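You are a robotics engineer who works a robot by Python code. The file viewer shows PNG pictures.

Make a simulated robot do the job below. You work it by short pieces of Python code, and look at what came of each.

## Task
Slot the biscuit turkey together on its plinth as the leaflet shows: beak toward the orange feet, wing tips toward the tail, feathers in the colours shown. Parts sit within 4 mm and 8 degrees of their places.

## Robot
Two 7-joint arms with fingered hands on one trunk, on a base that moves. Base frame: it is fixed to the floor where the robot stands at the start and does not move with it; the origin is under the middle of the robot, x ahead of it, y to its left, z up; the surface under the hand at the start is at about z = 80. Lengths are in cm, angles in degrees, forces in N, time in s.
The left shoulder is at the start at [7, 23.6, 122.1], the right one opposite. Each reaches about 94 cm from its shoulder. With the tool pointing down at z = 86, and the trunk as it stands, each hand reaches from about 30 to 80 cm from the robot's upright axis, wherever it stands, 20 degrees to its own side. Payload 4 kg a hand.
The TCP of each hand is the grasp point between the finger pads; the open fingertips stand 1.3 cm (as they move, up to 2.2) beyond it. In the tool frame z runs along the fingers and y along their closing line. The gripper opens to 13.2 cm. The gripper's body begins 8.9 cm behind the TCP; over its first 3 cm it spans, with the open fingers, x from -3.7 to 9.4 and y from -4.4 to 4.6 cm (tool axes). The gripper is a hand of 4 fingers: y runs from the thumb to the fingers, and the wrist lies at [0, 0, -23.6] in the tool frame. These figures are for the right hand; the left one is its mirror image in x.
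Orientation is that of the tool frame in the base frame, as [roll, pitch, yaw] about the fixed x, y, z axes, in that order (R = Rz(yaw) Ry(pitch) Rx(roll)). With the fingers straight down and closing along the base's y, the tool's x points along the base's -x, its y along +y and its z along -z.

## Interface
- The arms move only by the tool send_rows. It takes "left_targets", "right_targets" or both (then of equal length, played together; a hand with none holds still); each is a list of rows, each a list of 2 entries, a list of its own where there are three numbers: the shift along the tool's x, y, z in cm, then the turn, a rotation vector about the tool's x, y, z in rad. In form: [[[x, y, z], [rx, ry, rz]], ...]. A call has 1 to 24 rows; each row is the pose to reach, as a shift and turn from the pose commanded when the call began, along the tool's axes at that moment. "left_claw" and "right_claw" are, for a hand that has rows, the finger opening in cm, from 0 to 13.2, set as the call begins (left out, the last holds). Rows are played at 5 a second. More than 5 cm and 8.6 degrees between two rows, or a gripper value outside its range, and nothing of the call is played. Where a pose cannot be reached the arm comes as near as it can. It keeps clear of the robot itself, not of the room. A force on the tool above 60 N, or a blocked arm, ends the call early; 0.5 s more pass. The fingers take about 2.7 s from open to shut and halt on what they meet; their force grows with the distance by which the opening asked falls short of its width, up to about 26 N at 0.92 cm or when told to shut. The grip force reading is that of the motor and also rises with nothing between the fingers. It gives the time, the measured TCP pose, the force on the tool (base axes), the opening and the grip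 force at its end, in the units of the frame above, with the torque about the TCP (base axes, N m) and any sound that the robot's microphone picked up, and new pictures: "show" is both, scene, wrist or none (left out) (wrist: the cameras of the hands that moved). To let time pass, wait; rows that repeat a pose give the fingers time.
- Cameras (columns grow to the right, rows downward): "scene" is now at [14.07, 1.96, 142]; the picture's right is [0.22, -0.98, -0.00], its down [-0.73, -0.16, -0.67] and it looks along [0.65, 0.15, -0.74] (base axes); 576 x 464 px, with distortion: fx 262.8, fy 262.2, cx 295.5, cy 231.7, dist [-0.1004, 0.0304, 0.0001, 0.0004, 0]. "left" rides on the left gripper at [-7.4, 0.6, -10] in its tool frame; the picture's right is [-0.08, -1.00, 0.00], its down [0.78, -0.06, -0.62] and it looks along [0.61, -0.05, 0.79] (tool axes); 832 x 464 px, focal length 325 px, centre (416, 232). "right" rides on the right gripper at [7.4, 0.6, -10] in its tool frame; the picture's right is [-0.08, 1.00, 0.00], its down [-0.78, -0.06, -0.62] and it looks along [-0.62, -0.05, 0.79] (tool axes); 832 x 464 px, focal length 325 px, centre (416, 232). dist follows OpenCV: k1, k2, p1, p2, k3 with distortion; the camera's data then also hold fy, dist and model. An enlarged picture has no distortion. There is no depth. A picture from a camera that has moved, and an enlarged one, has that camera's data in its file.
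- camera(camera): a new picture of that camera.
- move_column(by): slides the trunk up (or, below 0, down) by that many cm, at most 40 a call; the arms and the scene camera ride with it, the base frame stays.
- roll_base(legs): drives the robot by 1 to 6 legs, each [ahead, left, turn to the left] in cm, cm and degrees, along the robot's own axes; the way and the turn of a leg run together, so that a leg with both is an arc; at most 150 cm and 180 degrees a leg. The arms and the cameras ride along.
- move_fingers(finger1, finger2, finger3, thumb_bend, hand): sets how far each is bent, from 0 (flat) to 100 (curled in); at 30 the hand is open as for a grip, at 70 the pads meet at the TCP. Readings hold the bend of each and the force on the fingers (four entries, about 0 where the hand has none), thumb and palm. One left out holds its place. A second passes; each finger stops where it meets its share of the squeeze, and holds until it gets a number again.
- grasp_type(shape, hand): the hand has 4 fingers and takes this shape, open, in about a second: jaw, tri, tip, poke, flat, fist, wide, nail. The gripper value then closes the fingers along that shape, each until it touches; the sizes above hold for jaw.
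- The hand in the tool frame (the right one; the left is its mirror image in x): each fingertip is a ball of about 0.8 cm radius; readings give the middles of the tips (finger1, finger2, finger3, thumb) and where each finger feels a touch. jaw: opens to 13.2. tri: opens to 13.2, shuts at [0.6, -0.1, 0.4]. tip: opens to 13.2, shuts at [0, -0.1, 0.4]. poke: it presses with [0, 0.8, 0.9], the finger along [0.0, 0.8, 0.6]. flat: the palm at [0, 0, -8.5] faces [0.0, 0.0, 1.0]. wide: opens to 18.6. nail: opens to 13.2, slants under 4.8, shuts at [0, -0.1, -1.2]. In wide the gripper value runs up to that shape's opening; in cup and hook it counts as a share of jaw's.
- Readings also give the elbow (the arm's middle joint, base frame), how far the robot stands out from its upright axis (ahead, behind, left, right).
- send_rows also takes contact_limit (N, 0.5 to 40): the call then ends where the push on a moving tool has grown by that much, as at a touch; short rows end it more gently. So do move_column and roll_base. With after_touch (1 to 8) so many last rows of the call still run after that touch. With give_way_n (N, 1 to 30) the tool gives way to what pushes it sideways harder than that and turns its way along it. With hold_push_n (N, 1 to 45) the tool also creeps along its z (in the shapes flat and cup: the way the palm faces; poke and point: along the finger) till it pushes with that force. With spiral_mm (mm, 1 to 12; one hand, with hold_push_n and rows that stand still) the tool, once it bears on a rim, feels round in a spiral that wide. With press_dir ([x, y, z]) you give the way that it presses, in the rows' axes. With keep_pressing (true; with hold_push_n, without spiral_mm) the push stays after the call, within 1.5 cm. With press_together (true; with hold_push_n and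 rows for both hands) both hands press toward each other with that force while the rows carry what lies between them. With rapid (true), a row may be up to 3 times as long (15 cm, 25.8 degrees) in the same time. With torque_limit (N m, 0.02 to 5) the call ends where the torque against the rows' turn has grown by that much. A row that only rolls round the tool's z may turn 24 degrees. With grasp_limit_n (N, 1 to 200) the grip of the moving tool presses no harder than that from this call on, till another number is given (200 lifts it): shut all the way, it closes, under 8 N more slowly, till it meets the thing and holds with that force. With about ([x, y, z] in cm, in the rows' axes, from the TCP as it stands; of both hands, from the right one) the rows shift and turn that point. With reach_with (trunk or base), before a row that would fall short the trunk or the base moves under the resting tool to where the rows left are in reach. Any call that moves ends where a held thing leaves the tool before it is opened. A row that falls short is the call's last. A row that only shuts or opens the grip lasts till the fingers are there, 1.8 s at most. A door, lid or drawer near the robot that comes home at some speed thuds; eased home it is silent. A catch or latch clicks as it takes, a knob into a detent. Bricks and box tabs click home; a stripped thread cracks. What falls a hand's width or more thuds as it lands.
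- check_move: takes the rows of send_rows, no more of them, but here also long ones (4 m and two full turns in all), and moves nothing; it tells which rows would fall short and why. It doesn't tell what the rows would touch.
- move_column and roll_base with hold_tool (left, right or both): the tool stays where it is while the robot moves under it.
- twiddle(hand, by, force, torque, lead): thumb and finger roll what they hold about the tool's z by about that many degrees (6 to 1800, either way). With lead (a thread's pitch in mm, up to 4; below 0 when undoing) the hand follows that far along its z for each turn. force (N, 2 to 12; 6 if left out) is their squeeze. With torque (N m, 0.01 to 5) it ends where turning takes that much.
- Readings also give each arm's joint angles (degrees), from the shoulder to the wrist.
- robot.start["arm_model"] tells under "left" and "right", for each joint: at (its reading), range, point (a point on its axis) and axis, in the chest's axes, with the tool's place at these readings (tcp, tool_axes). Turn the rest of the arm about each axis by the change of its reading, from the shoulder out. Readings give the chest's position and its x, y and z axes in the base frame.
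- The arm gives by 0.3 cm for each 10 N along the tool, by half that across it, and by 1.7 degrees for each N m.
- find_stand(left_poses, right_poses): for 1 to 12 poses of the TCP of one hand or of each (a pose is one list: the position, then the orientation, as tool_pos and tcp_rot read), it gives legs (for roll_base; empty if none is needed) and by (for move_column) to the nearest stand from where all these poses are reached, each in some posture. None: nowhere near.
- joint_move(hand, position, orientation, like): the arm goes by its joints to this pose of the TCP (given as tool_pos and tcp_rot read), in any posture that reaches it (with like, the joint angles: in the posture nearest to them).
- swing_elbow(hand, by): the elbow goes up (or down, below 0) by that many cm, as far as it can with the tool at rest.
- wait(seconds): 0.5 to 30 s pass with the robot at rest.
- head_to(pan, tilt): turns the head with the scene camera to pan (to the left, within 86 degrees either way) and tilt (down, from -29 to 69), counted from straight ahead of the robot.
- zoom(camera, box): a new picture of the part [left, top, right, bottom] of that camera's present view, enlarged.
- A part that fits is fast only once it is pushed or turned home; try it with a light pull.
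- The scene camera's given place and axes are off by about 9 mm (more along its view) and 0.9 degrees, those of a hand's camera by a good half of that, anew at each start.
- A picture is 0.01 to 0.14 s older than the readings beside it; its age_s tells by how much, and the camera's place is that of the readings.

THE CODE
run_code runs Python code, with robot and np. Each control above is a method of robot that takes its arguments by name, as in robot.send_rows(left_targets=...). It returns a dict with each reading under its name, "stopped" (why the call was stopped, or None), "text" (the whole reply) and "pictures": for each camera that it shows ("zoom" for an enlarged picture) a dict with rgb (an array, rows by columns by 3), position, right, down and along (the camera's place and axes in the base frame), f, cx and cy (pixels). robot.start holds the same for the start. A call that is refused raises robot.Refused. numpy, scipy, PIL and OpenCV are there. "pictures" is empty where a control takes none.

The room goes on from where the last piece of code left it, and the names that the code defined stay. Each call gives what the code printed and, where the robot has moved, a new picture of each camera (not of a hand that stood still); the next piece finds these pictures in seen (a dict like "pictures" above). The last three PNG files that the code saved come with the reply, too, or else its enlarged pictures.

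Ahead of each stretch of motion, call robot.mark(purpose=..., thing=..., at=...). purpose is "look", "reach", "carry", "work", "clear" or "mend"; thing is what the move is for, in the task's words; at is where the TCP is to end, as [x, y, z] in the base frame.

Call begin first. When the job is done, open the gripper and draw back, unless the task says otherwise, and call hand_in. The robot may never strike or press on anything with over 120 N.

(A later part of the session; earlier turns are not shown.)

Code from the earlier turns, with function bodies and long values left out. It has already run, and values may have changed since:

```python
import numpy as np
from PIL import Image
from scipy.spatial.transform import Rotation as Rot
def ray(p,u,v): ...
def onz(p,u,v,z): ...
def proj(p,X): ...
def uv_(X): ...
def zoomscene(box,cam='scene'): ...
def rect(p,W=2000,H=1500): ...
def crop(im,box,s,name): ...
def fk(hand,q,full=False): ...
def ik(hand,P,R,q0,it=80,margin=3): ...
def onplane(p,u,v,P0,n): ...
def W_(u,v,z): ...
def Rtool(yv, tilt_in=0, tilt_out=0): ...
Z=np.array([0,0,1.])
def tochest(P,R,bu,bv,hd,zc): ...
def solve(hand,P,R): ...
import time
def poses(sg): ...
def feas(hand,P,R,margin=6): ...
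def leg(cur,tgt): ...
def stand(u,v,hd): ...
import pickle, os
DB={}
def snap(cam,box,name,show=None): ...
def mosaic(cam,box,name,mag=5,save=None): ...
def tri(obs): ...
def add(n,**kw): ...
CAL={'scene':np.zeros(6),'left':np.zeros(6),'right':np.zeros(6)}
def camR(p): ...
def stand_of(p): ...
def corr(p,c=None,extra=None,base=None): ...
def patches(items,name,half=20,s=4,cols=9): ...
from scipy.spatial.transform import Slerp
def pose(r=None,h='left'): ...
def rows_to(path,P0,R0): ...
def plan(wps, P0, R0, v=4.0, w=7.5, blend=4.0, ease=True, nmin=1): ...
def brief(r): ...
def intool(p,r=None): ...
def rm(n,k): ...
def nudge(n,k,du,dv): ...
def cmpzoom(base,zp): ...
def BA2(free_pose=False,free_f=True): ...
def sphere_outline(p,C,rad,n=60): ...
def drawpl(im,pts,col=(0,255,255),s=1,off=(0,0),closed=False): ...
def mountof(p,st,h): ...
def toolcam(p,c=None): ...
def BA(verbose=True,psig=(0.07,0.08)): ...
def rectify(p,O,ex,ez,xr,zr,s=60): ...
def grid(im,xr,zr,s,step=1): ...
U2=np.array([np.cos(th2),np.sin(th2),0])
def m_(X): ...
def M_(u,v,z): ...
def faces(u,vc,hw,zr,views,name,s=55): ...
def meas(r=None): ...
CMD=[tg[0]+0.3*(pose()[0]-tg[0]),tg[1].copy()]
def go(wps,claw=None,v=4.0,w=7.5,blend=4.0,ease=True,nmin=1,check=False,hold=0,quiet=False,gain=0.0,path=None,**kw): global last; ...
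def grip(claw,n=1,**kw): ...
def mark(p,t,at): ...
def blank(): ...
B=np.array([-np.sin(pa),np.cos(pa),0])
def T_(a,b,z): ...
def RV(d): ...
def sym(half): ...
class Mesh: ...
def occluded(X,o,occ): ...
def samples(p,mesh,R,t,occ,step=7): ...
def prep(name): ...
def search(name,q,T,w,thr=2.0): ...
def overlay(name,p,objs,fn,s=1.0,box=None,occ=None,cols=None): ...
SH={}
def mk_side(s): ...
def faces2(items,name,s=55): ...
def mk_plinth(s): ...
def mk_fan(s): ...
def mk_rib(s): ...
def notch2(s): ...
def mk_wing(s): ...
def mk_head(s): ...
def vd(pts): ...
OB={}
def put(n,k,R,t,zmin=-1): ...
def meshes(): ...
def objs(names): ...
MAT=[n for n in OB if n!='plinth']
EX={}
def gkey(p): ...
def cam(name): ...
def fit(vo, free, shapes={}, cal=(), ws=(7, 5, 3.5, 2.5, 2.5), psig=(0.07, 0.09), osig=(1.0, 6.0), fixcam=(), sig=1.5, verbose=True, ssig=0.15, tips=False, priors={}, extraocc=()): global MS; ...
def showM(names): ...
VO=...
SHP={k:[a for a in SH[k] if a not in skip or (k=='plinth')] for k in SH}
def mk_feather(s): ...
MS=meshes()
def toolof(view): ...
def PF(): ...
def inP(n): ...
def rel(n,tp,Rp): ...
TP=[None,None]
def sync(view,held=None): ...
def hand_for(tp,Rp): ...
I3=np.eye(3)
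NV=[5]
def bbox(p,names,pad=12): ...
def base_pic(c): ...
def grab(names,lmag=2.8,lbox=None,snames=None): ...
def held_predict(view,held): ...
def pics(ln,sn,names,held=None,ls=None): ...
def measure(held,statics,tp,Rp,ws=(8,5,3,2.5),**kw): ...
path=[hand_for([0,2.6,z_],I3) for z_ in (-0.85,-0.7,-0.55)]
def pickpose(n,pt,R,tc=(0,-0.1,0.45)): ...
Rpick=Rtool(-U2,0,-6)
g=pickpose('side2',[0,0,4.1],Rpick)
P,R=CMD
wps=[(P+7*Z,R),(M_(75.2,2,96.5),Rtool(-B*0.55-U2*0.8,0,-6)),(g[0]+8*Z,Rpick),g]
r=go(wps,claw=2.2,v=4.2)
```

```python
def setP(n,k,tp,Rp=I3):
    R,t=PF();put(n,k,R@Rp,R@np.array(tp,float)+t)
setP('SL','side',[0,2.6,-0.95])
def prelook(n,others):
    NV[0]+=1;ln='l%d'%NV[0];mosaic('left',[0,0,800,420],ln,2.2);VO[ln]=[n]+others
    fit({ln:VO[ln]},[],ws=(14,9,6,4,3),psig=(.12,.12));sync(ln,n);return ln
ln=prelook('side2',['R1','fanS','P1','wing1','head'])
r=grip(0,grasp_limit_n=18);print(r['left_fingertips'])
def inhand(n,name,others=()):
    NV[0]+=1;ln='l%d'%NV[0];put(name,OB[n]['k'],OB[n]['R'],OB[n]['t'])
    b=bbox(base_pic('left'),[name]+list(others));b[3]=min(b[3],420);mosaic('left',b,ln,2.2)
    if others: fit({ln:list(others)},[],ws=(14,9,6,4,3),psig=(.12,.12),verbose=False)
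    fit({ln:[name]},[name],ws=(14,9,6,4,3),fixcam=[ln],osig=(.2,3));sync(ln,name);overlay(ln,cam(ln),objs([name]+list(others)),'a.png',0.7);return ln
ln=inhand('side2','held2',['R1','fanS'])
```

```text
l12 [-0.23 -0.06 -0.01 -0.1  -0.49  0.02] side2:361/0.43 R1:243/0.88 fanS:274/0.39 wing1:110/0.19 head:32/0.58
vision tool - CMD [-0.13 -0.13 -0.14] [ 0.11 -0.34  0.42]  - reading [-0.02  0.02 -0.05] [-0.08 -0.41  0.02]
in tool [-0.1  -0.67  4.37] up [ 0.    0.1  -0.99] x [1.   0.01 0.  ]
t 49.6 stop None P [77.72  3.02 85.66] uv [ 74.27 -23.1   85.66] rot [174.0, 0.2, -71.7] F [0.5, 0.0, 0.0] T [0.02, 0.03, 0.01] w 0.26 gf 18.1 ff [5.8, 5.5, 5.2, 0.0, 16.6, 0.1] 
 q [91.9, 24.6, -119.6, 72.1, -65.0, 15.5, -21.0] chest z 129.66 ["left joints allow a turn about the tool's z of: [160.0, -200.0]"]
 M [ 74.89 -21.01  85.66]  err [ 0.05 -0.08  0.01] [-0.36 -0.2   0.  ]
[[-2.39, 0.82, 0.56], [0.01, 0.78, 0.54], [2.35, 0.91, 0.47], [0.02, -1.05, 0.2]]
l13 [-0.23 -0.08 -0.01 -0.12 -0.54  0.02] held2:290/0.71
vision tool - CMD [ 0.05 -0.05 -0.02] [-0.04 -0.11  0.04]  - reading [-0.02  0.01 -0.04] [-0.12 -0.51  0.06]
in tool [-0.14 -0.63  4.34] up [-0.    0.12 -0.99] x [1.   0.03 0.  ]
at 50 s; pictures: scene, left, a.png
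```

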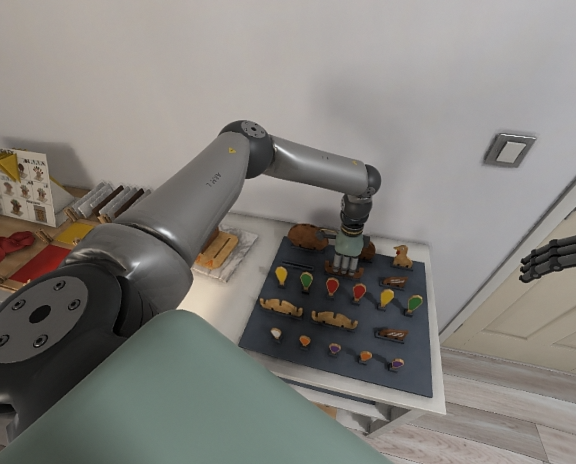

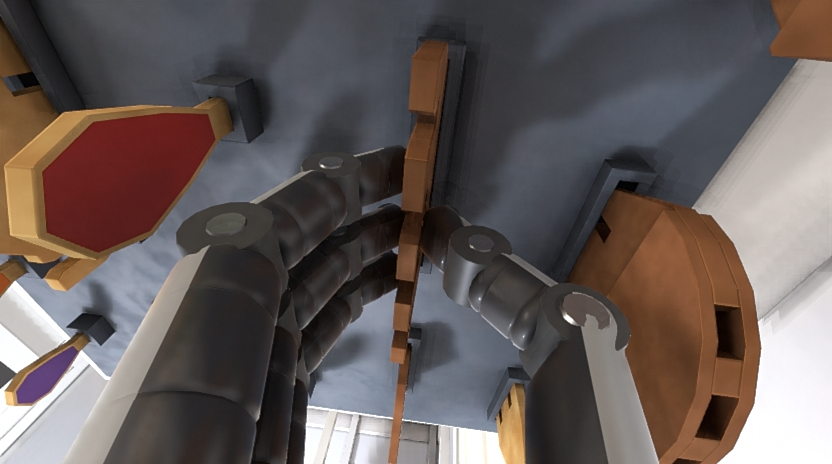

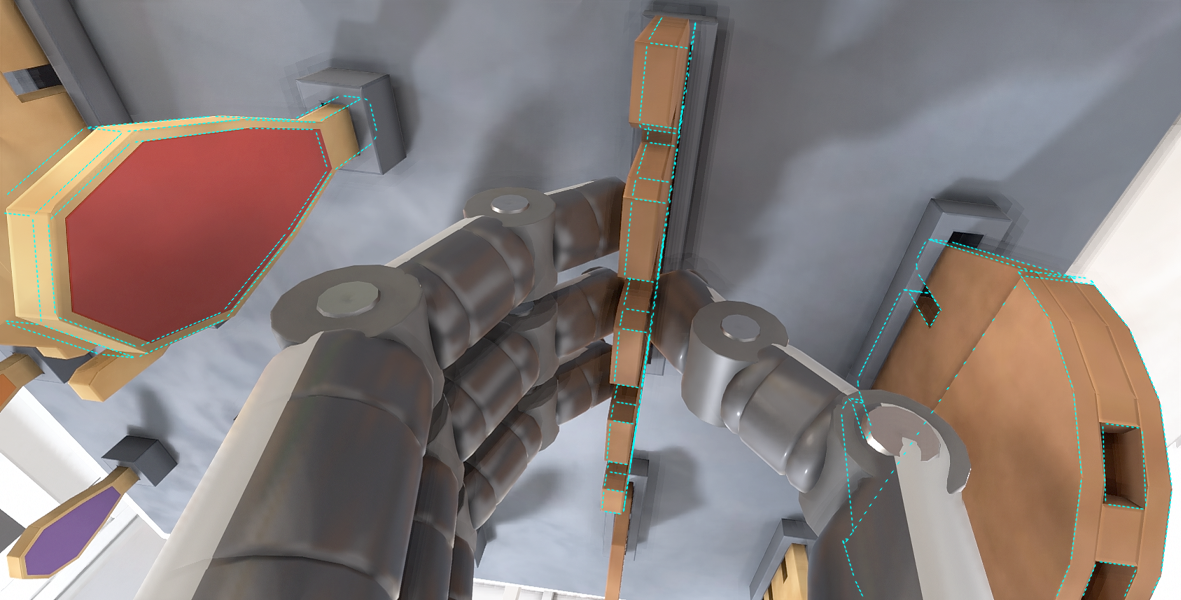

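```python
def score(vo,only=None,extraocc=()):
    tot=0;n=0
    for v,names in vo.items():
        p=cam(v);occ=objs(list(names)+list(extraocc))
        for o in names:
            if only and o not in only: continue
            m=MS[OB[o]['k']];I,J,Sx,q,T=samples(p,m,OB[o]['R'],OB[o]['t'],occ)
            if not len(I): continue
            qq,N,ok,wt=search(v,q,T,3);X=(m.V[I]+(m.V[J]-m.V[I])*Sx[:,None])@OB[o]['R'].T+OB[o]['t'];vis=X[:,2]>OB[o]['zmin']
            g,warm=prep(v);xi=np.round(q).astype(int);wm=warm[xi[:,1],xi[:,0]]
            r_=((q-qq)*N).sum(1);tot+=(np.where(ok&vis,wt*np.exp(-r_**2/2/0.9**2),0)).sum()-0.2*(vis&wm).sum();n+=vis.sum()
    return tot
rng=np.random.default_rng(0)
def multi(vo,o,pivot,n=14,st=(.1,.12,.1),sr=(3.5,1.0,0.8),ws=(10,6,4,2.5),extraocc=(),osig=(.3,3),seeds=()):
    R0,t0=OB[o]['R'].copy(),OB[o]['t'].copy();res=[];pv=R0@np.array(pivot,float)+t0
    for i in range(n+len(seeds)):
        if i<len(seeds): OB[o]['R'],OB[o]['t']=seeds[i]
        else:
            k=0 if i==len(seeds) else 1
            dR=R0@RV(k*rng.normal(size=3)*sr)@R0.T;OB[o]['R']=dR@R0;OB[o]['t']=pv+dR@(t0-pv)+R0@(k*rng.normal(size=3)*st)
        oth=[a for v in vo for a in vo[v] if a!=o]
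        fit({v:[o] for v in vo},[o],ws=ws,fixcam=list(vo),osig=osig,verbose=False,extraocc=list(set(oth))+list(extraocc))
        res.append((score(vo,[o],extraocc),OB[o]['R'].copy(),OB[o]['t'].copy()))
    res.sort(key=lambda a:-a[0]);OB[o]['R'],OB[o]['t']=res[0][1:]
    print('multi',o,[(round(s),round(np.linalg.norm(t-res[0][2]),2)) for s,R,t in res[:6]])
def multicam(v,names,n=10,ws=(12,8,5,3),extraocc=(),psig=(.1,.12)):
    k=gkey(DB[v]);res=[]
    for i in range(n):
        EX[k]=rng.normal(size=6)*[.1,.1,.1,.08,.08,.08]*(i>0)
        fit({v:names},[],ws=ws,psig=psig,verbose=False,extraocc=extraocc);res.append((score({v:names},None,extraocc),EX[k].copy()))
    res.sort(key=lambda a:-a[0]);EX[k]=res[0][1];print('cam',v,np.round(EX[k],2),[round(s) for s,_ in res[:5]])
t0=time.time()
multicam('l12',VO['l12']);multicam('l13',['R1','fanS','P1','head'])
multi({'l13':['held2']},'held2',[0,0,4.1]);sync('l13','held2');print(time.time()-t0)
overlay('l13',cam('l13'),objs(['held2','R1','fanS','P1']),'a.png',0.8);overlay('l12',cam('l12'),objs(VO['l12']),'b.png',0.8);
```

```text
cam l12 [-0.23 -0.06 -0.01 -0.09 -0.49  0.02] [469, 469, 462, 460, 319]
cam l13 [-0.17 -0.01  0.01 -0.06 -0.37 -0.42] [190, 184, 138, 74, 53]
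multi held2 [(236, np.float64(0.0)), (163, np.float64(0.27)), (160, np.float64(0.19)), (144, np.float64(0.26)), (140, np.float64(0.3)), (91, np.float64(0.05))]
vision tool - CMD [-0.02  0.06  0.01] [ 0.06  0.17 -0.43]  - reading [-0.04  0.08 -0.02] [-0.06 -0.34 -0.38]
in tool [-0.15 -0.62  4.34] up [-0.    0.13 -0.99] x [ 1.    0.01 -0.  ]
3.927323341369629
at 50 s; pictures: a.png, b.png
```

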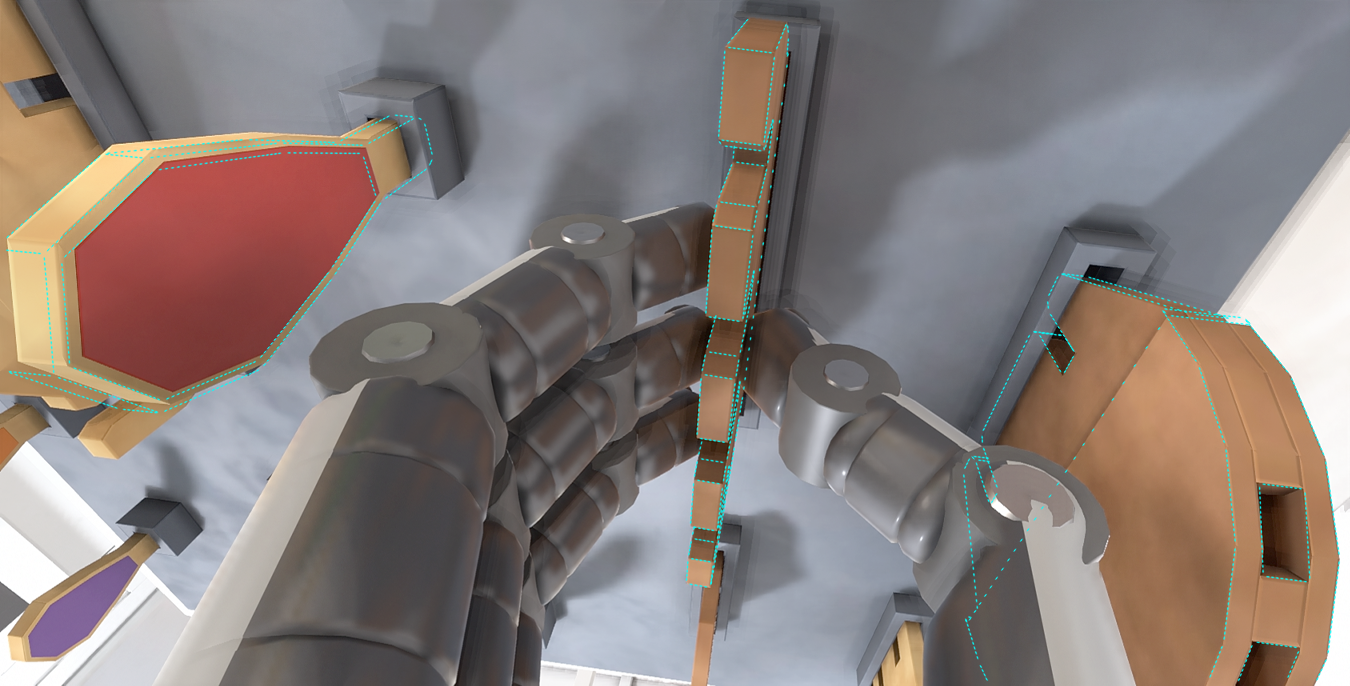

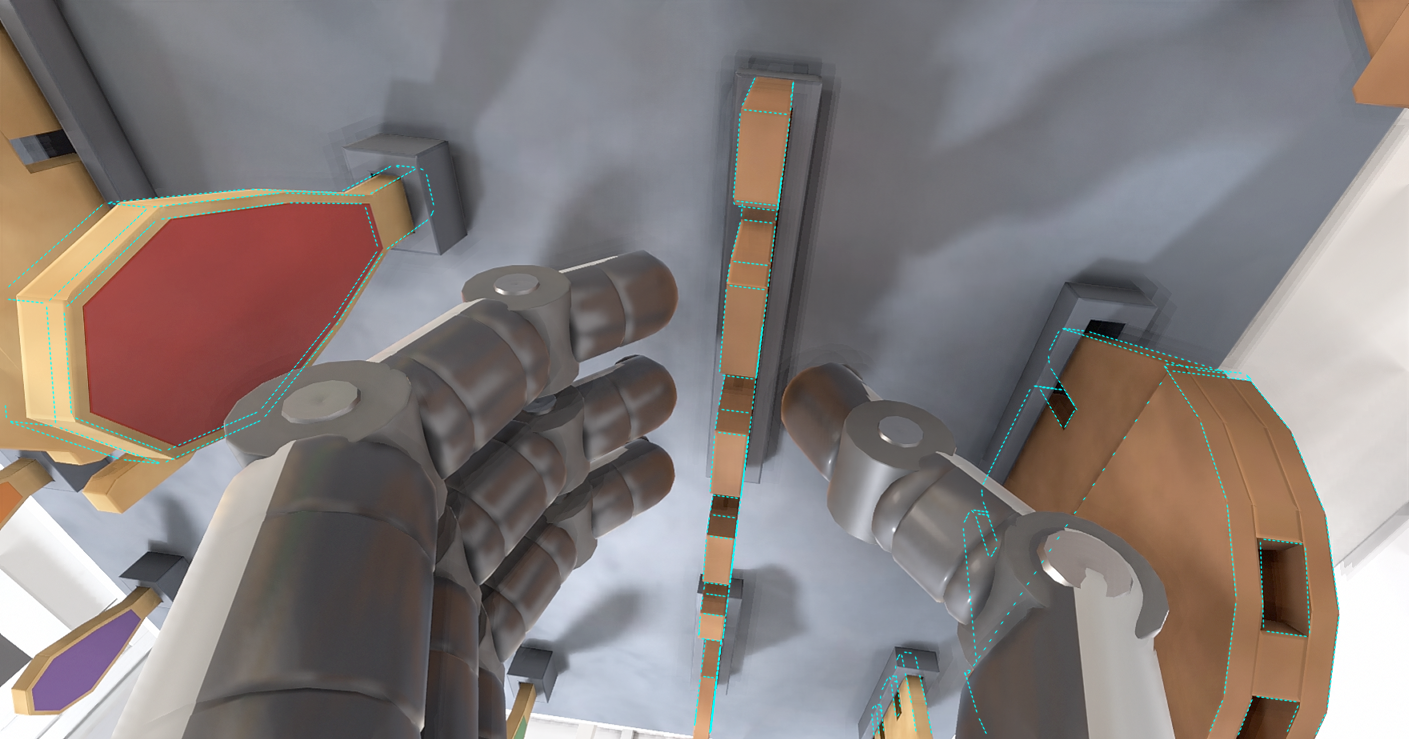

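```python
def mid(h1,h2,f,z):
    R=Slerp([0,1],Rot.from_matrix([h1[1],h2[1]]))(f).as_matrix();P=h1[0]+(h2[0]-h1[0])*f;P=P.copy();P[2]=z;return P,R
hv=hand_for([0,-2.6,1.2],I3);P,R=CMD
up=(P+8*Z,R);ab=(hv[0]+5.5*Z,hv[1])
wps=[up,mid(up,ab,0.5,96),ab,hv]
go(wps,check=True);mark('carry','side plate',hv[0])
r=go(wps,v=4.0)
def measure(held,statics,tp,Rp,pivot=None,n=10,sr=(2.0,0.7,0.6),st=(.06,.08,.06),loose=(),show=True,**kw):
    ln,sn=grab(statics+[held],**kw)
    held_predict(ln,held)
    fit({sn:statics},[],ws=(6,4,3),psig=(.1,.12),extraocc=[held],verbose=False)
    multicam(ln,statics,n=6,extraocc=[held])
    held_predict(ln,held)
    vo={ln:statics+[held],sn:statics+[held]}
    pivot=TP[1].T@(np.array([0,-.1,.45])-TP[0]) if pivot is None else pivot
    multi(vo,held,pivot,n=n,sr=sr,st=st)
    C,idx=fit(vo,[held]+list(loose),ws=(4,3,2.5),psig=(.1,.12),osig=(.3,2.5),priors={o:[.05,.05,.02,2,.5,.5] for o in loose})
    print('rel',*[np.round(a,3) for a in rel(held,np.array(tp,float),Rp)])
    for o in loose: print(o,inP(o)[0],np.degrees(Rot.from_matrix(inP(o)[1]).as_rotvec()))
    sync(ln,held)
    if show: pics(ln,sn,statics+[held],held)
    else: blank()
    return ln,sn
ln,sn=measure('held2',['plinth','SL'],[0,-2.6,0],I3,loose=['SL'])
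```

```text
16 every row is in reach

t 54.0 stop None P [65.25 43.61 88.39] uv [76.06 19.33 88.39] rot [172.5, 0.4, 11.8] F [0.0, -0.7, 0.2] T [0.0, 0.01, 0.01] w 0.19 gf 18.0 ff [5.3, 5.6, 5.1, 0.1, 16.0, 0.0] 
 q [93.8, 75.5, -116.1, 71.0, -67.9, 15.5, 10.4] chest z 129.86 ["left joints allow a turn about the tool's z of: [190.0, -160.0]"]
 M [75.5  21.44 88.39]  err [-0.22  0.04  0.38] [ 0.15 -0.26 -0.26]
cam l14 [ 0.01  0.02 -0.06 -0.34 -0.2  -0.14] [208, 208, 208, 208, 196]
multi held2 [(236, np.float64(0.0)), (235, np.float64(0.0)), (180, np.float64(0.08)), (171, np.float64(0.11)), (128, np.float64(0.07)), (115, np.float64(0.04))]
l14 [ 0.13 -0.08 -0.05 -0.    0.1  -0.16] plinth:136/0.32 SL:304/0.25 held2:429/0.31
s14 [-0.04  0.01  0.03 -0.03 -0.03  0.03] plinth:202/0.19 SL:68/0.17 held2:82/0.34
rel [-0.07  0.06  1.56] [-0.57  0.34  0.24]
SL [ 0.05  2.56 -0.94] [ 0.12  0.15 -0.02]
vision tool - CMD [-0.07  0.07  0.37] [-0.03  0.38  0.05]  - reading [ 0.15  0.1  -0.01] [-0.12  0.06 -0.17]
in tool [-0.12 -0.6   4.35] up [-0.    0.12 -0.99] x [ 1.    0.01 -0.  ]
at 54 s; pictures: scene, left
```

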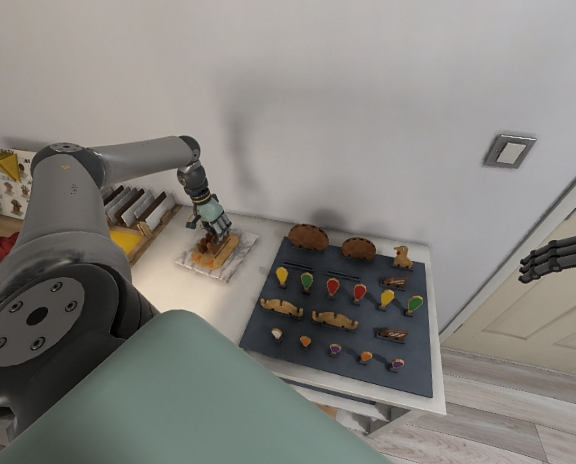

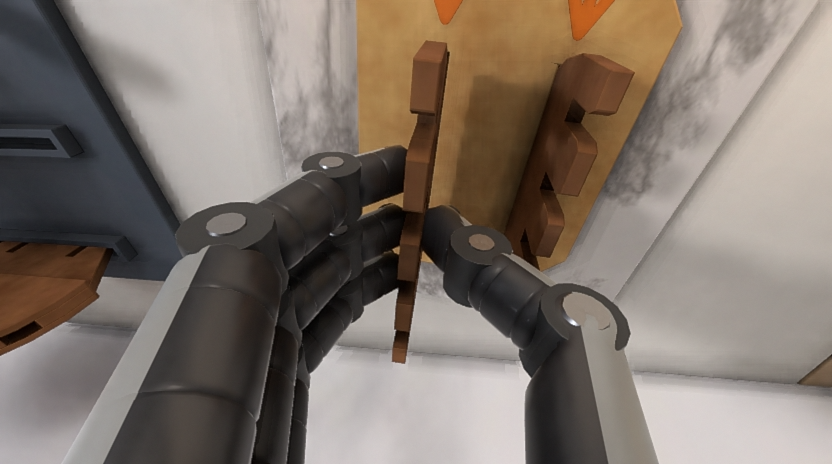

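```python
def pics(ln,sn,names,held=None,ls=None):
    cols=[1 if n==held else 0 for n in names];h,w=DB[ln]['rgb'].shape[:2]
    a=overlay(ln,cam(ln),objs(names),None,ls or min(1.0,760/h,950/w),cols=cols)
    b=bbox(cam(sn),names,15);s=min(3.0,760/(b[3]-b[1]),700/(b[2]-b[0]))
    b=overlay(sn,cam(sn),objs(names),None,s,b,cols=cols);H=max(a.shape[0],b.shape[0])
    Image.fromarray(np.hstack([np.pad(i,((0,H-i.shape[0]),(0,0),(0,0))) for i in (a,b)])).save('a.png')
def push(tp,Rp,zs,limit=3,axis=(0,0,1),**kw):
    path=[hand_for(np.array(tp,float)+Rp@np.array(axis,float)*z_,Rp) for z_ in zs]
    return go([path[-1]],path=path,contact_limit=limit,**kw)
mark('work','side plate',hand_for([0,-2.6,-1.0],I3)[0])
r=push([0,-2.6,0],I3,(1.2,0.8,0.45,0.2,0,-0.2,-0.5,-0.8,-1.05))
ln,sn=measure('held2',['plinth','SL'],[0,-2.6,0],I3,loose=['SL'])
```

```text
t 55.7 stop stopped in row 6 (left hand): the force on the tool changed by as much as was asked; the commanded pose now lies on the row's line, as far along as the tool got P [65.58 43.61 86.83] uv [76.38 19.22 86.83] rot [173.0, 0.1, 11.9] F [-0.2, -0.4, -0.3] T [0.0, 0.0, 0.02] w 0.19 gf 17.9 ff [5.5, 5.5, 5.3, 0.0, 16.3, 0.0] 
 q [94.0, 74.2, -119.8, 70.9, -64.1, 16.0, 12.1] chest z 129.87 ["left joints allow a turn about the tool's z of: [190.0, -160.0]", "stopped in row 6 (left hand): the force on the tool changed by as much as was asked; the commanded pose now lies on the row's line, as far along as the tool got"]
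 M [75.81 21.34 86.83]  err [ 0.11 -0.04  1.06] [ 0.04  0.09 -0.5 ]
cam l15 [ 0.03  0.02  0.09  0.   -0.06 -0.15] [266, 265, 265, 265, 82]
multi held2 [(307, np.float64(0.0)), (307, np.float64(0.0)), (307, np.float64(0.0)), (307, np.float64(0.0)), (307, np.float64(0.0)), (280, np.float64(0.02))]
l15 [ 0.04  0.01  0.09  0.04 -0.01 -0.14] plinth:117/0.31 SL:371/0.23 held2:477/0.30
s15 [-0.02  0.01  0.   -0.02 -0.04  0.05] plinth:177/0.30 SL:68/0.31 held2:81/0.34
rel [ 0.2  -0.08  0.05] [-0.1   0.14  0.2 ]
SL [ 0.05  2.55 -0.95] [ 0.13  0.19 -0.01]
vision tool - CMD [ 0.11 -0.03  0.04] [ 0.02  0.17 -0.22]  - reading [ 0.11 -0.03  0.04] [ 0.02  0.17 -0.22]
in tool [-0.12 -0.59  4.35] up [-0.    0.12 -0.99] x [ 1.    0.01 -0.  ]
at 56 s; pictures: scene, left, a.png
```

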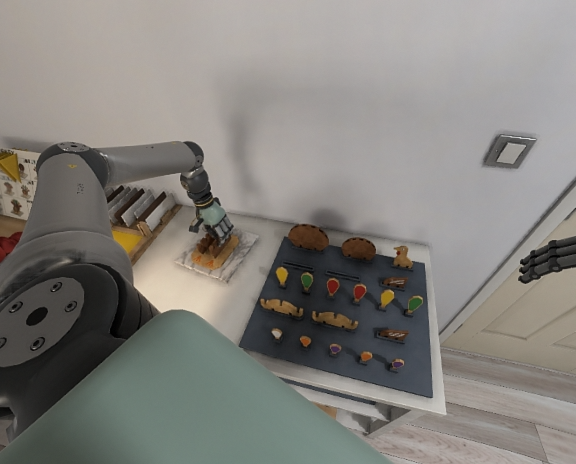

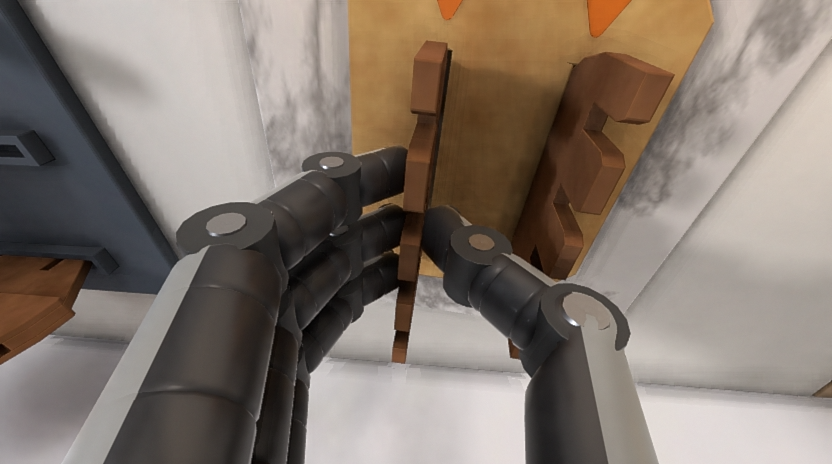

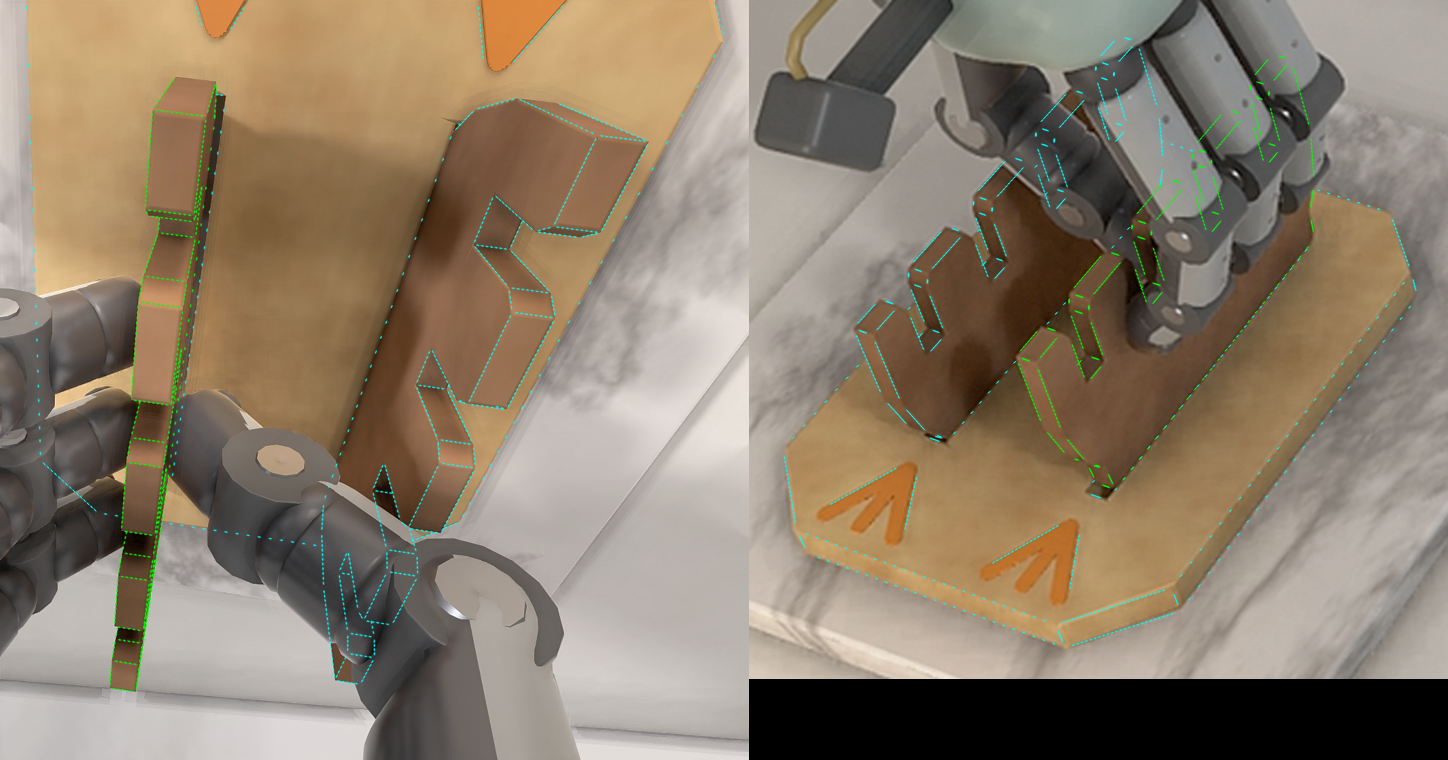

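```python
r=push([0,-2.6,0],I3,(0.14,0.14,0.05,-0.05,-0.2,-0.45,-0.75,-1.02))
ln,sn=measure('held2',['plinth','SL'],[0,-2.6,0],I3,loose=['SL'])
```

```text
t 57.4 stop stopped in row 6 (left hand): the force on the tool changed by as much as was asked; the commanded pose now lies on the row's line, as far along as the tool got P [65.48 43.66 86.91] uv [76.3  19.3  86.91] rot [172.9, 0.2, 11.3] F [-0.5, 0.7, 1.6] T [-0.08, 0.01, 0.0] w 0.19 gf 17.6 ff [5.6, 5.6, 5.4, 0.0, 16.5, 0.0] 
 q [93.9, 74.4, -119.7, 71.0, -64.2, 16.1, 11.5] chest z 129.87 ["left joints allow a turn about the tool's z of: [190.0, -160.0]", "stopped in row 6 (left hand): the force on the tool changed by as much as was asked; the commanded pose now lies on the row's line, as far along as the tool got"]
 M [75.73 21.42 86.91]  err [0.03 0.04 1.11] [-0.26 -0.1   0.17]
cam l16 [-0.06 -0.16  0.09  0.06  0.11 -0.1 ] [248, 248, 247, 247, -54]
multi held2 [(313, np.float64(0.0)), (313, np.float64(0.0)), (313, np.float64(0.0)), (312, np.float64(0.0)), (312, np.float64(0.0)), (291, np.float64(0.03))]
l16 [-0.07 -0.15  0.09  0.01  0.06 -0.11] plinth:122/0.33 SL:361/0.23 held2:490/0.29
s16 [-0.03  0.01  0.01 -0.02 -0.04  0.05] plinth:171/0.28 SL:63/0.25 held2:79/0.31
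rel [ 0.01 -0.09  0.06] [-0.97  0.07 -0.41]
SL [ 0.05  2.55 -0.94] [ 0.06  0.12 -0.03]
vision tool - CMD [ 0.   -0.06 -0.05] [ 0.02  0.03 -0.14]  - reading [ 0.   -0.06 -0.05] [ 0.02  0.03 -0.14]
in tool [-0.13 -0.54  4.35] up [-0.    0.11 -0.99] x [ 1.    0.01 -0.  ]
at 57 s; pictures: scene, a.png
```

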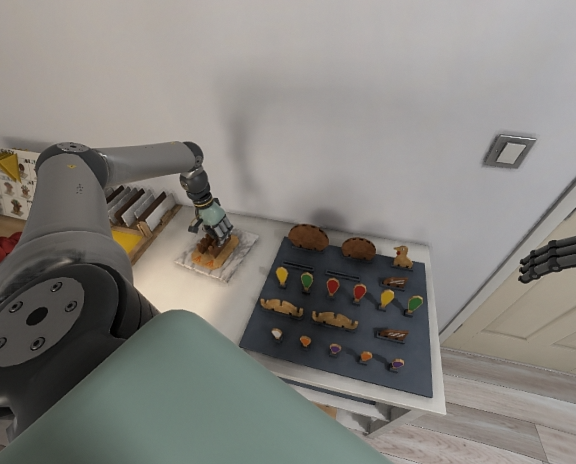

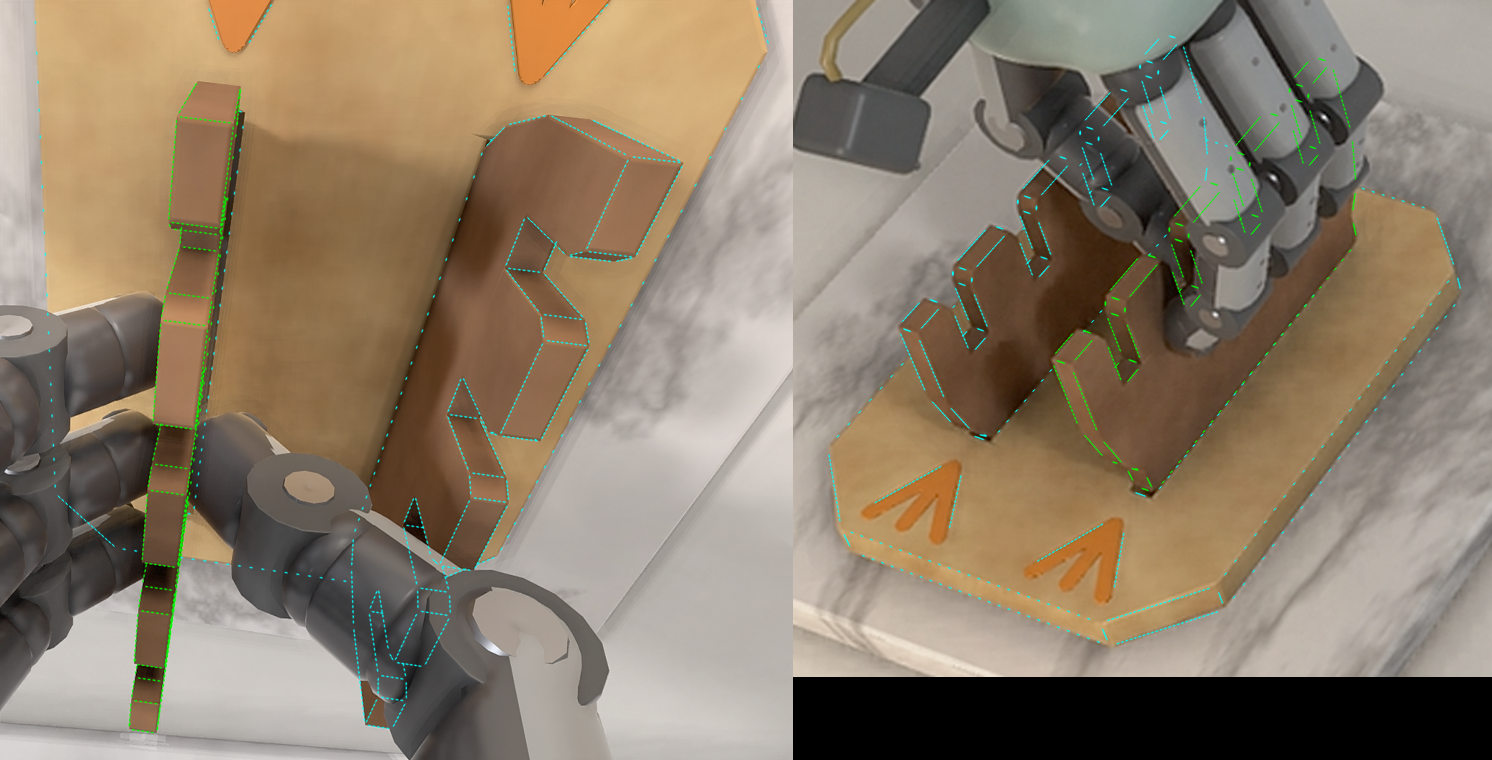

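```python
def tp_rot(deg):
    pv=np.array([0,-.1,.45]);dR=RV(deg);TP[0]=pv+dR@(TP[0]-pv);TP[1]=dR@TP[1];print(TP[0],TP[1][:,2])
tp_rot([0.6,0,0])
r=push([0,-2.6,0],I3,(0.3,0.3,0.15,0.0,-0.2,-0.45,-0.75,-1.02))
ln,sn=measure('held2',['plinth','SL'],[0,-2.6,0],I3,loose=['SL'],show=False)
```

```text
[-0.13 -0.58  4.34] [-0.    0.12 -0.99]
t 59.4 stop None P [65.45 43.57 85.9 ] uv [76.24 19.22 85.9 ] rot [173.2, -0.2, 11.8] F [-1.5, -0.6, 1.1] T [-0.01, 0.03, 0.03] w 0.19 gf 17.5 ff [5.6, 5.4, 5.4, 0.1, 16.6, 0.0] 
 q [92.2, 74.1, -119.5, 70.7, -62.3, 15.9, 12.5] chest z 129.93 ["left joints allow a turn about the tool's z of: [190.0, -160.0]"]
 M [75.67 21.34 85.9 ]  err [-0.03 -0.04  0.11] [-0.09  0.38 -0.19]
cam l17 [ 0.04 -0.04  0.02 -0.01  0.02 -0.12] [284, 284, 284, 284, 102]
multi held2 [(276, np.float64(0.0)), (276, np.float64(0.0)), (275, np.float64(0.0)), (275, np.float64(0.0)), (275, np.float64(0.0)), (274, np.float64(0.0))]
l17 [ 0.04 -0.04  0.02  0.01  0.02 -0.11] plinth:113/0.37 SL:399/0.23 held2:460/0.30
s17 [-0.02  0.01  0.01 -0.02 -0.03  0.04] plinth:178/0.24 SL:58/0.18 held2:55/0.37
rel [ 0.06  0.   -0.94] [0.09 0.1  0.13]
SL [ 0.06  2.55 -0.94] [ 0.04  0.11 -0.01]
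vision tool - CMD [0.08 0.   0.09] [-0.1  -0.34  0.12]  - reading [ 0.09  0.05 -0.02] [-0.08  0.02 -0.11]
in tool [-0.17 -0.6   4.34] up [ 0.    0.12 -0.99] x [1.   0.01 0.01]
at 59 s; pictures: scene, left, z.png
```

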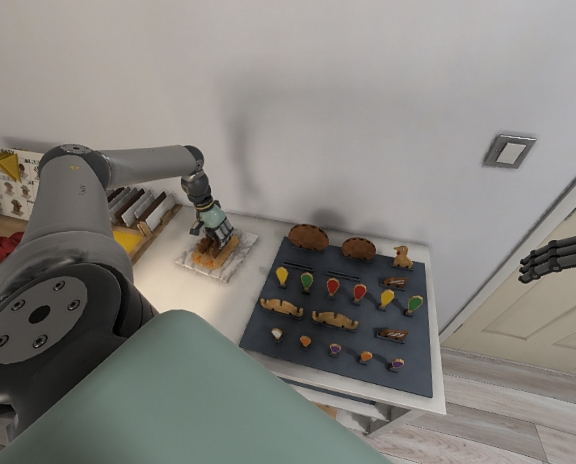

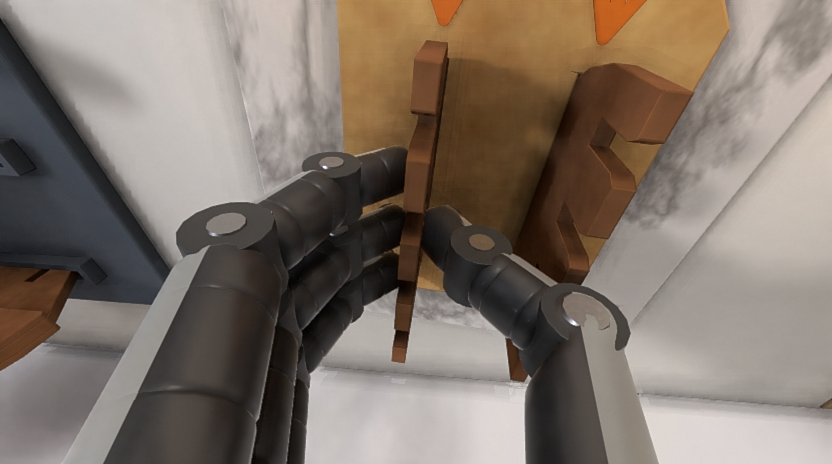

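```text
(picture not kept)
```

```python
OB['SR']=dict(OB.pop('held2'));OB['SR']['zmin']=-1
SH['fanL']['xb']=SH['fanL']['xb']+0.065;SH['fanL']['bot']=-4.6;SH['fanS']['xb']+=0.075;SH['fanS']['bot']=-4.2;SH['fL']['sl']=2.6;SH['fS']['sl']=2.2;MS=meshes()
P,R=CMD
mark('clear','side plate',P+6*Z)
r=grip(1.3,quiet=True)
r=go([(P+5*Z,R)],v=2.5,quiet=True)
Rpick=Rtool(-U2,0,-5)
g=pickpose('fanL',[0,0,2.6],Rpick)
P,R=CMD;ab=(g[0]+9.5*Z,Rpick)
wps=[mid((P,R),ab,0.4,98),ab,g]
go(wps,check=True)
mark('reach','large tail fan',g[0])
r=go(wps,claw=3.4,v=4.0)
ln=prelook('fanL',[]);overlay(ln,cam(ln),objs(['fanL','fanS','head','Y1']),'a.png',0.7);
```

```text
15 every row is in reach

t 65.6 stop None P [81.6  18.62 88.66] uv [83.14 -9.69 88.66] rot [175.0, 0.2, -72.0] F [0.2, -0.2, -0.3] T [0.01, 0.02, 0.0] w 3.29 gf 0.1 ff [0.1, 0.0, 0.0, 0.0, 0.1, 0.0] 
 q [94.7, 32.7, -125.2, 58.8, -66.6, 23.2, -42.0] chest z 129.85 ["left joints allow a turn about the tool's z of: [140.0, -220.0]"]
 M [83.37 -7.36 88.66]  err [-0.14  0.04 -0.21] [-0.   -0.19 -0.12]
l18 [-0.05 -0.04  0.07  0.21  0.06  0.07] fanL:400/0.22
vision tool - CMD [-0.22 -0.05 -0.3 ] [0.37 0.12 0.01]  - reading [-0.07 -0.04 -0.09] [ 0.18  0.06 -0.09]
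in tool [ 0.04 -0.53  2.72] up [-0.01  0.09 -1.  ] x [ 1.    0.   -0.01]
at 66 s; pictures: scene, left, a.png
```

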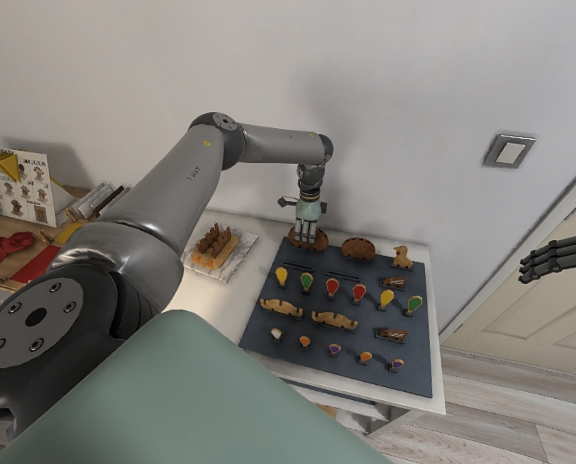

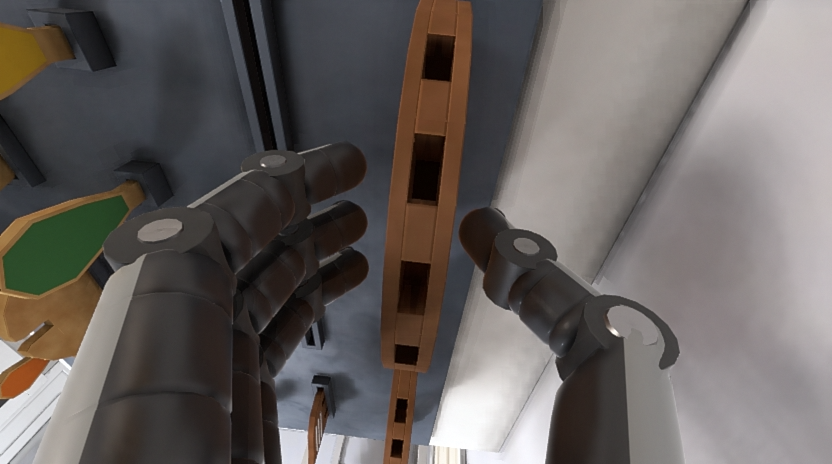

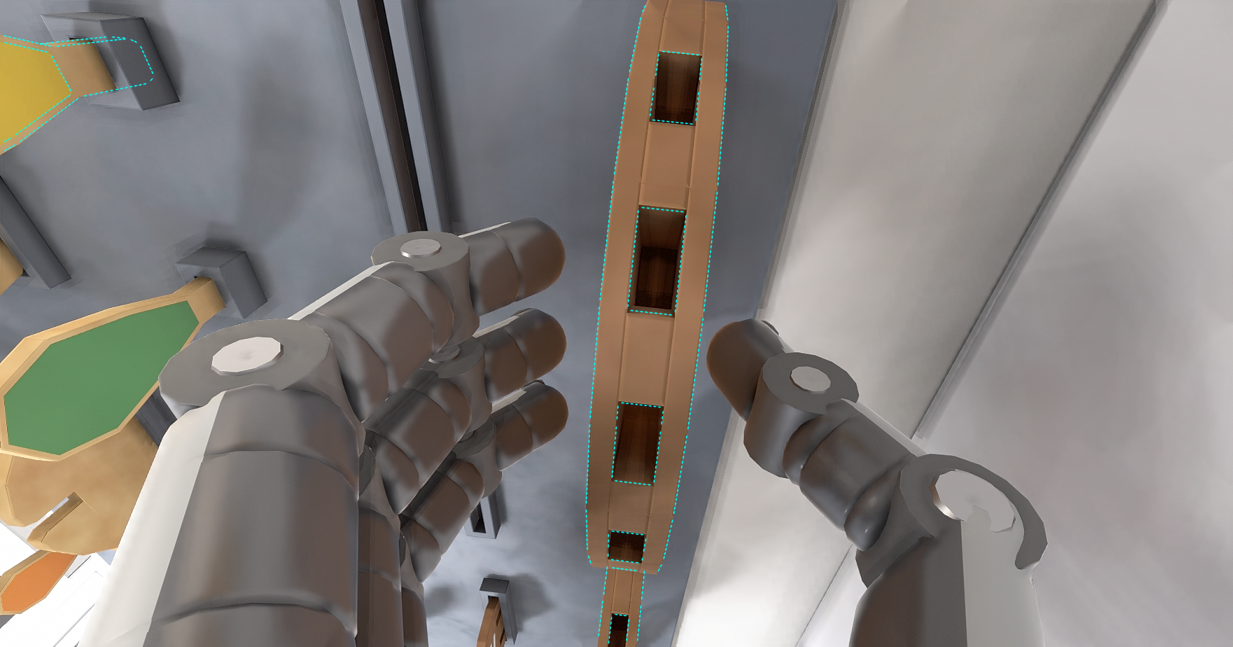

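```python
VO['l18']=['fanL','fanS','Y1','G1','wing1']
multi({'l12':['R1']},'R1',[0,0,-2],n=10,st=(.04,.04,.04),sr=(.7,.5,.5))
MAT0=list(MAT)
SHP['fanL']=[a for a in SHP['fanL']];
fit(VO,MAT+['plinth'],shapes=SHP,cal=['scene','left','right'],ws=(4,3,2.5,2.5),tips=True,psig=(.08,.09),verbose=False)
for k in ['l3','l4','l12','l18']: print(k,EX[gkey(DB[k])])
print(CAL);print({k:{a:round(b,3) for a,b in SH[k].items()} for k in ['fanL','fanS']});showM(['plinth','R1','fanL','fanS','Y1'])
sync('l18','fanL')
r=grip(0,grasp_limit_n=18);print(r['left_fingertips'])
def inhand(n,name,others=(),sr=(2.5,1,.8),pivot=None):
    NV[0]+=1;ln='l%d'%NV[0];put(name,OB[n]['k'],OB[n]['R'],OB[n]['t'])
    b=bbox(base_pic('left'),[name]+list(others));b[3]=min(b[3],420);mosaic('left',b,ln,2.2)
    if others: multicam(ln,list(others),n=5,extraocc=[name])
    pivot=TP[1].T@(np.array([0,-.1,.45])-TP[0]) if pivot is None else pivot
    multi({ln:[name]},name,pivot,n=16,sr=sr);sync(ln,name);overlay(ln,cam(ln),objs([name]+list(others)),'a.png',0.6);return ln
ln=inhand('fanL','FL',['Y1','G1'])
```

```text
multi R1 [(136, np.float64(0.0)), (128, np.float64(0.03)), (117, np.float64(0.07)), (79, np.float64(0.2)), (79, np.float64(0.2)), (76, np.float64(0.07))]
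l3 [-0.06  0.05 -0.01  0.    0.07  0.06]
l4 [ 0.12 -0.01 -0.01  0.02 -0.02 -0.11]
l12 [-0.12 -0.07  0.04  0.02 -0.11  0.01]
l18 [-0.03  0.03  0.04 -0.02  0.02  0.03]
{'scene': array([ 0.03,  0.55, -2.04, -0.37, -0.61,  0.57]), 'left': array([ 0.12, -0.44,  0.63,  0.24,  0.14,  0.31]), 'right': array([ 0.14,  0.18, -0.47, -0.18,  0.03,  0.15])}
{'fanL': {'R': 6.976, 'T': 1.506, 't': 0.699, 'n': 6, 'a0': 90, 'dx': 0, 'zb': -0.177, 'sp': 2.593, 'nw': 0.707, 'bot': -4.6, 'nz': -2.596, 'chx': 0.2, 'chz': 0.35, 'xb': 4.007, 'xt': 6.862, 'da': 23.837, 'Rs': 6.925, 'kw': 0.765, 'kt': 0.347}, 'fanS': {'R': 5.576, 'T': 1.502, 't': 0.691, 'n': 5, 'a0': 90, 'dx': 0, 'zb': 0.234, 'sp': 2.59, 'nw': 0.702, 'bot': -4.2, 'nz': -2.182, 'chx': 0.2, 'chz': 0.35, 'xb': 3.992, 'xt': 5.665, 'da': 23.937, 'Rs': 5.539, 'kw': 0.672, 'kt': 0.341}}
plinth [75.9  24.06 82.35] [ 0.05 -0.02 82.88]
R1 [ 66.72 -18.55  83.7 ] [-2.57  0.27  0.06]
fanL [83.61 -7.38 85.75] [ 0.08 -0.14 -0.11]
fanS [ 83.58 -24.33  85.35] [ 0.01 -0.03 -0.05]
Y1 [66.73 -3.36 83.73] [-1.9   0.08 -0.25]
vision tool - CMD [ 0.02  0.03 -0.  ] [-0.23 -0.04 -0.04]  - reading [-0.05 -0.01 -0.09] [-0.05  0.02 -0.13]
in tool [ 0.03 -0.53  2.78] up [-0.01  0.09 -1.  ] x [ 1.    0.   -0.01]
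t 67.8 stop None P [81.63 18.61 88.69] uv [83.16 -9.71 88.69] rot [175.1, 0.2, -72.0] F [-0.1, -0.1, 0.0] T [0.0, -0.04, 0.02] w 0.91 gf 18.0 ff [5.2, 7.3, 5.0, 0.0, 17.9, 0.0] 
 q [94.8, 32.8, -125.2, 59.0, -66.6, 23.1, -41.9] chest z 129.84 ["left joints allow a turn about the tool's z of: [140.0, -220.0]"]
 M [83.4  -7.38 88.69]  err [ 0.07 -0.02  0.12] [ 0.13 -0.03 -0.14]
[[-2.27, 1.27, 0.51], [-0.01, 1.21, 0.56], [2.28, 1.31, 0.52], [0.01, -1.44, 0.39]]
cam l19 [-0.07  0.    0.07  0.01 -0.13  0.06] [221, 221, 221, 220, 213]
multi FL [(242, np.float64(0.0)), (221, np.float64(0.05)), (111, np.float64(0.36)), (110, np.float64(0.36)), (110, np.float64(0.36)), (107, np.float64(0.37))]
vision tool - CMD [ 0.02 -0.02  0.07] [ 0.   -0.23  0.06]  - reading [-0.06 -0.02 -0.06] [-0.08 -0.12 -0.07]
in tool [ 0.   -0.36  2.83] up [-0.01  0.11 -0.99] x [ 1.   -0.   -0.01]
at 68 s; pictures: scene, left, a.png
```

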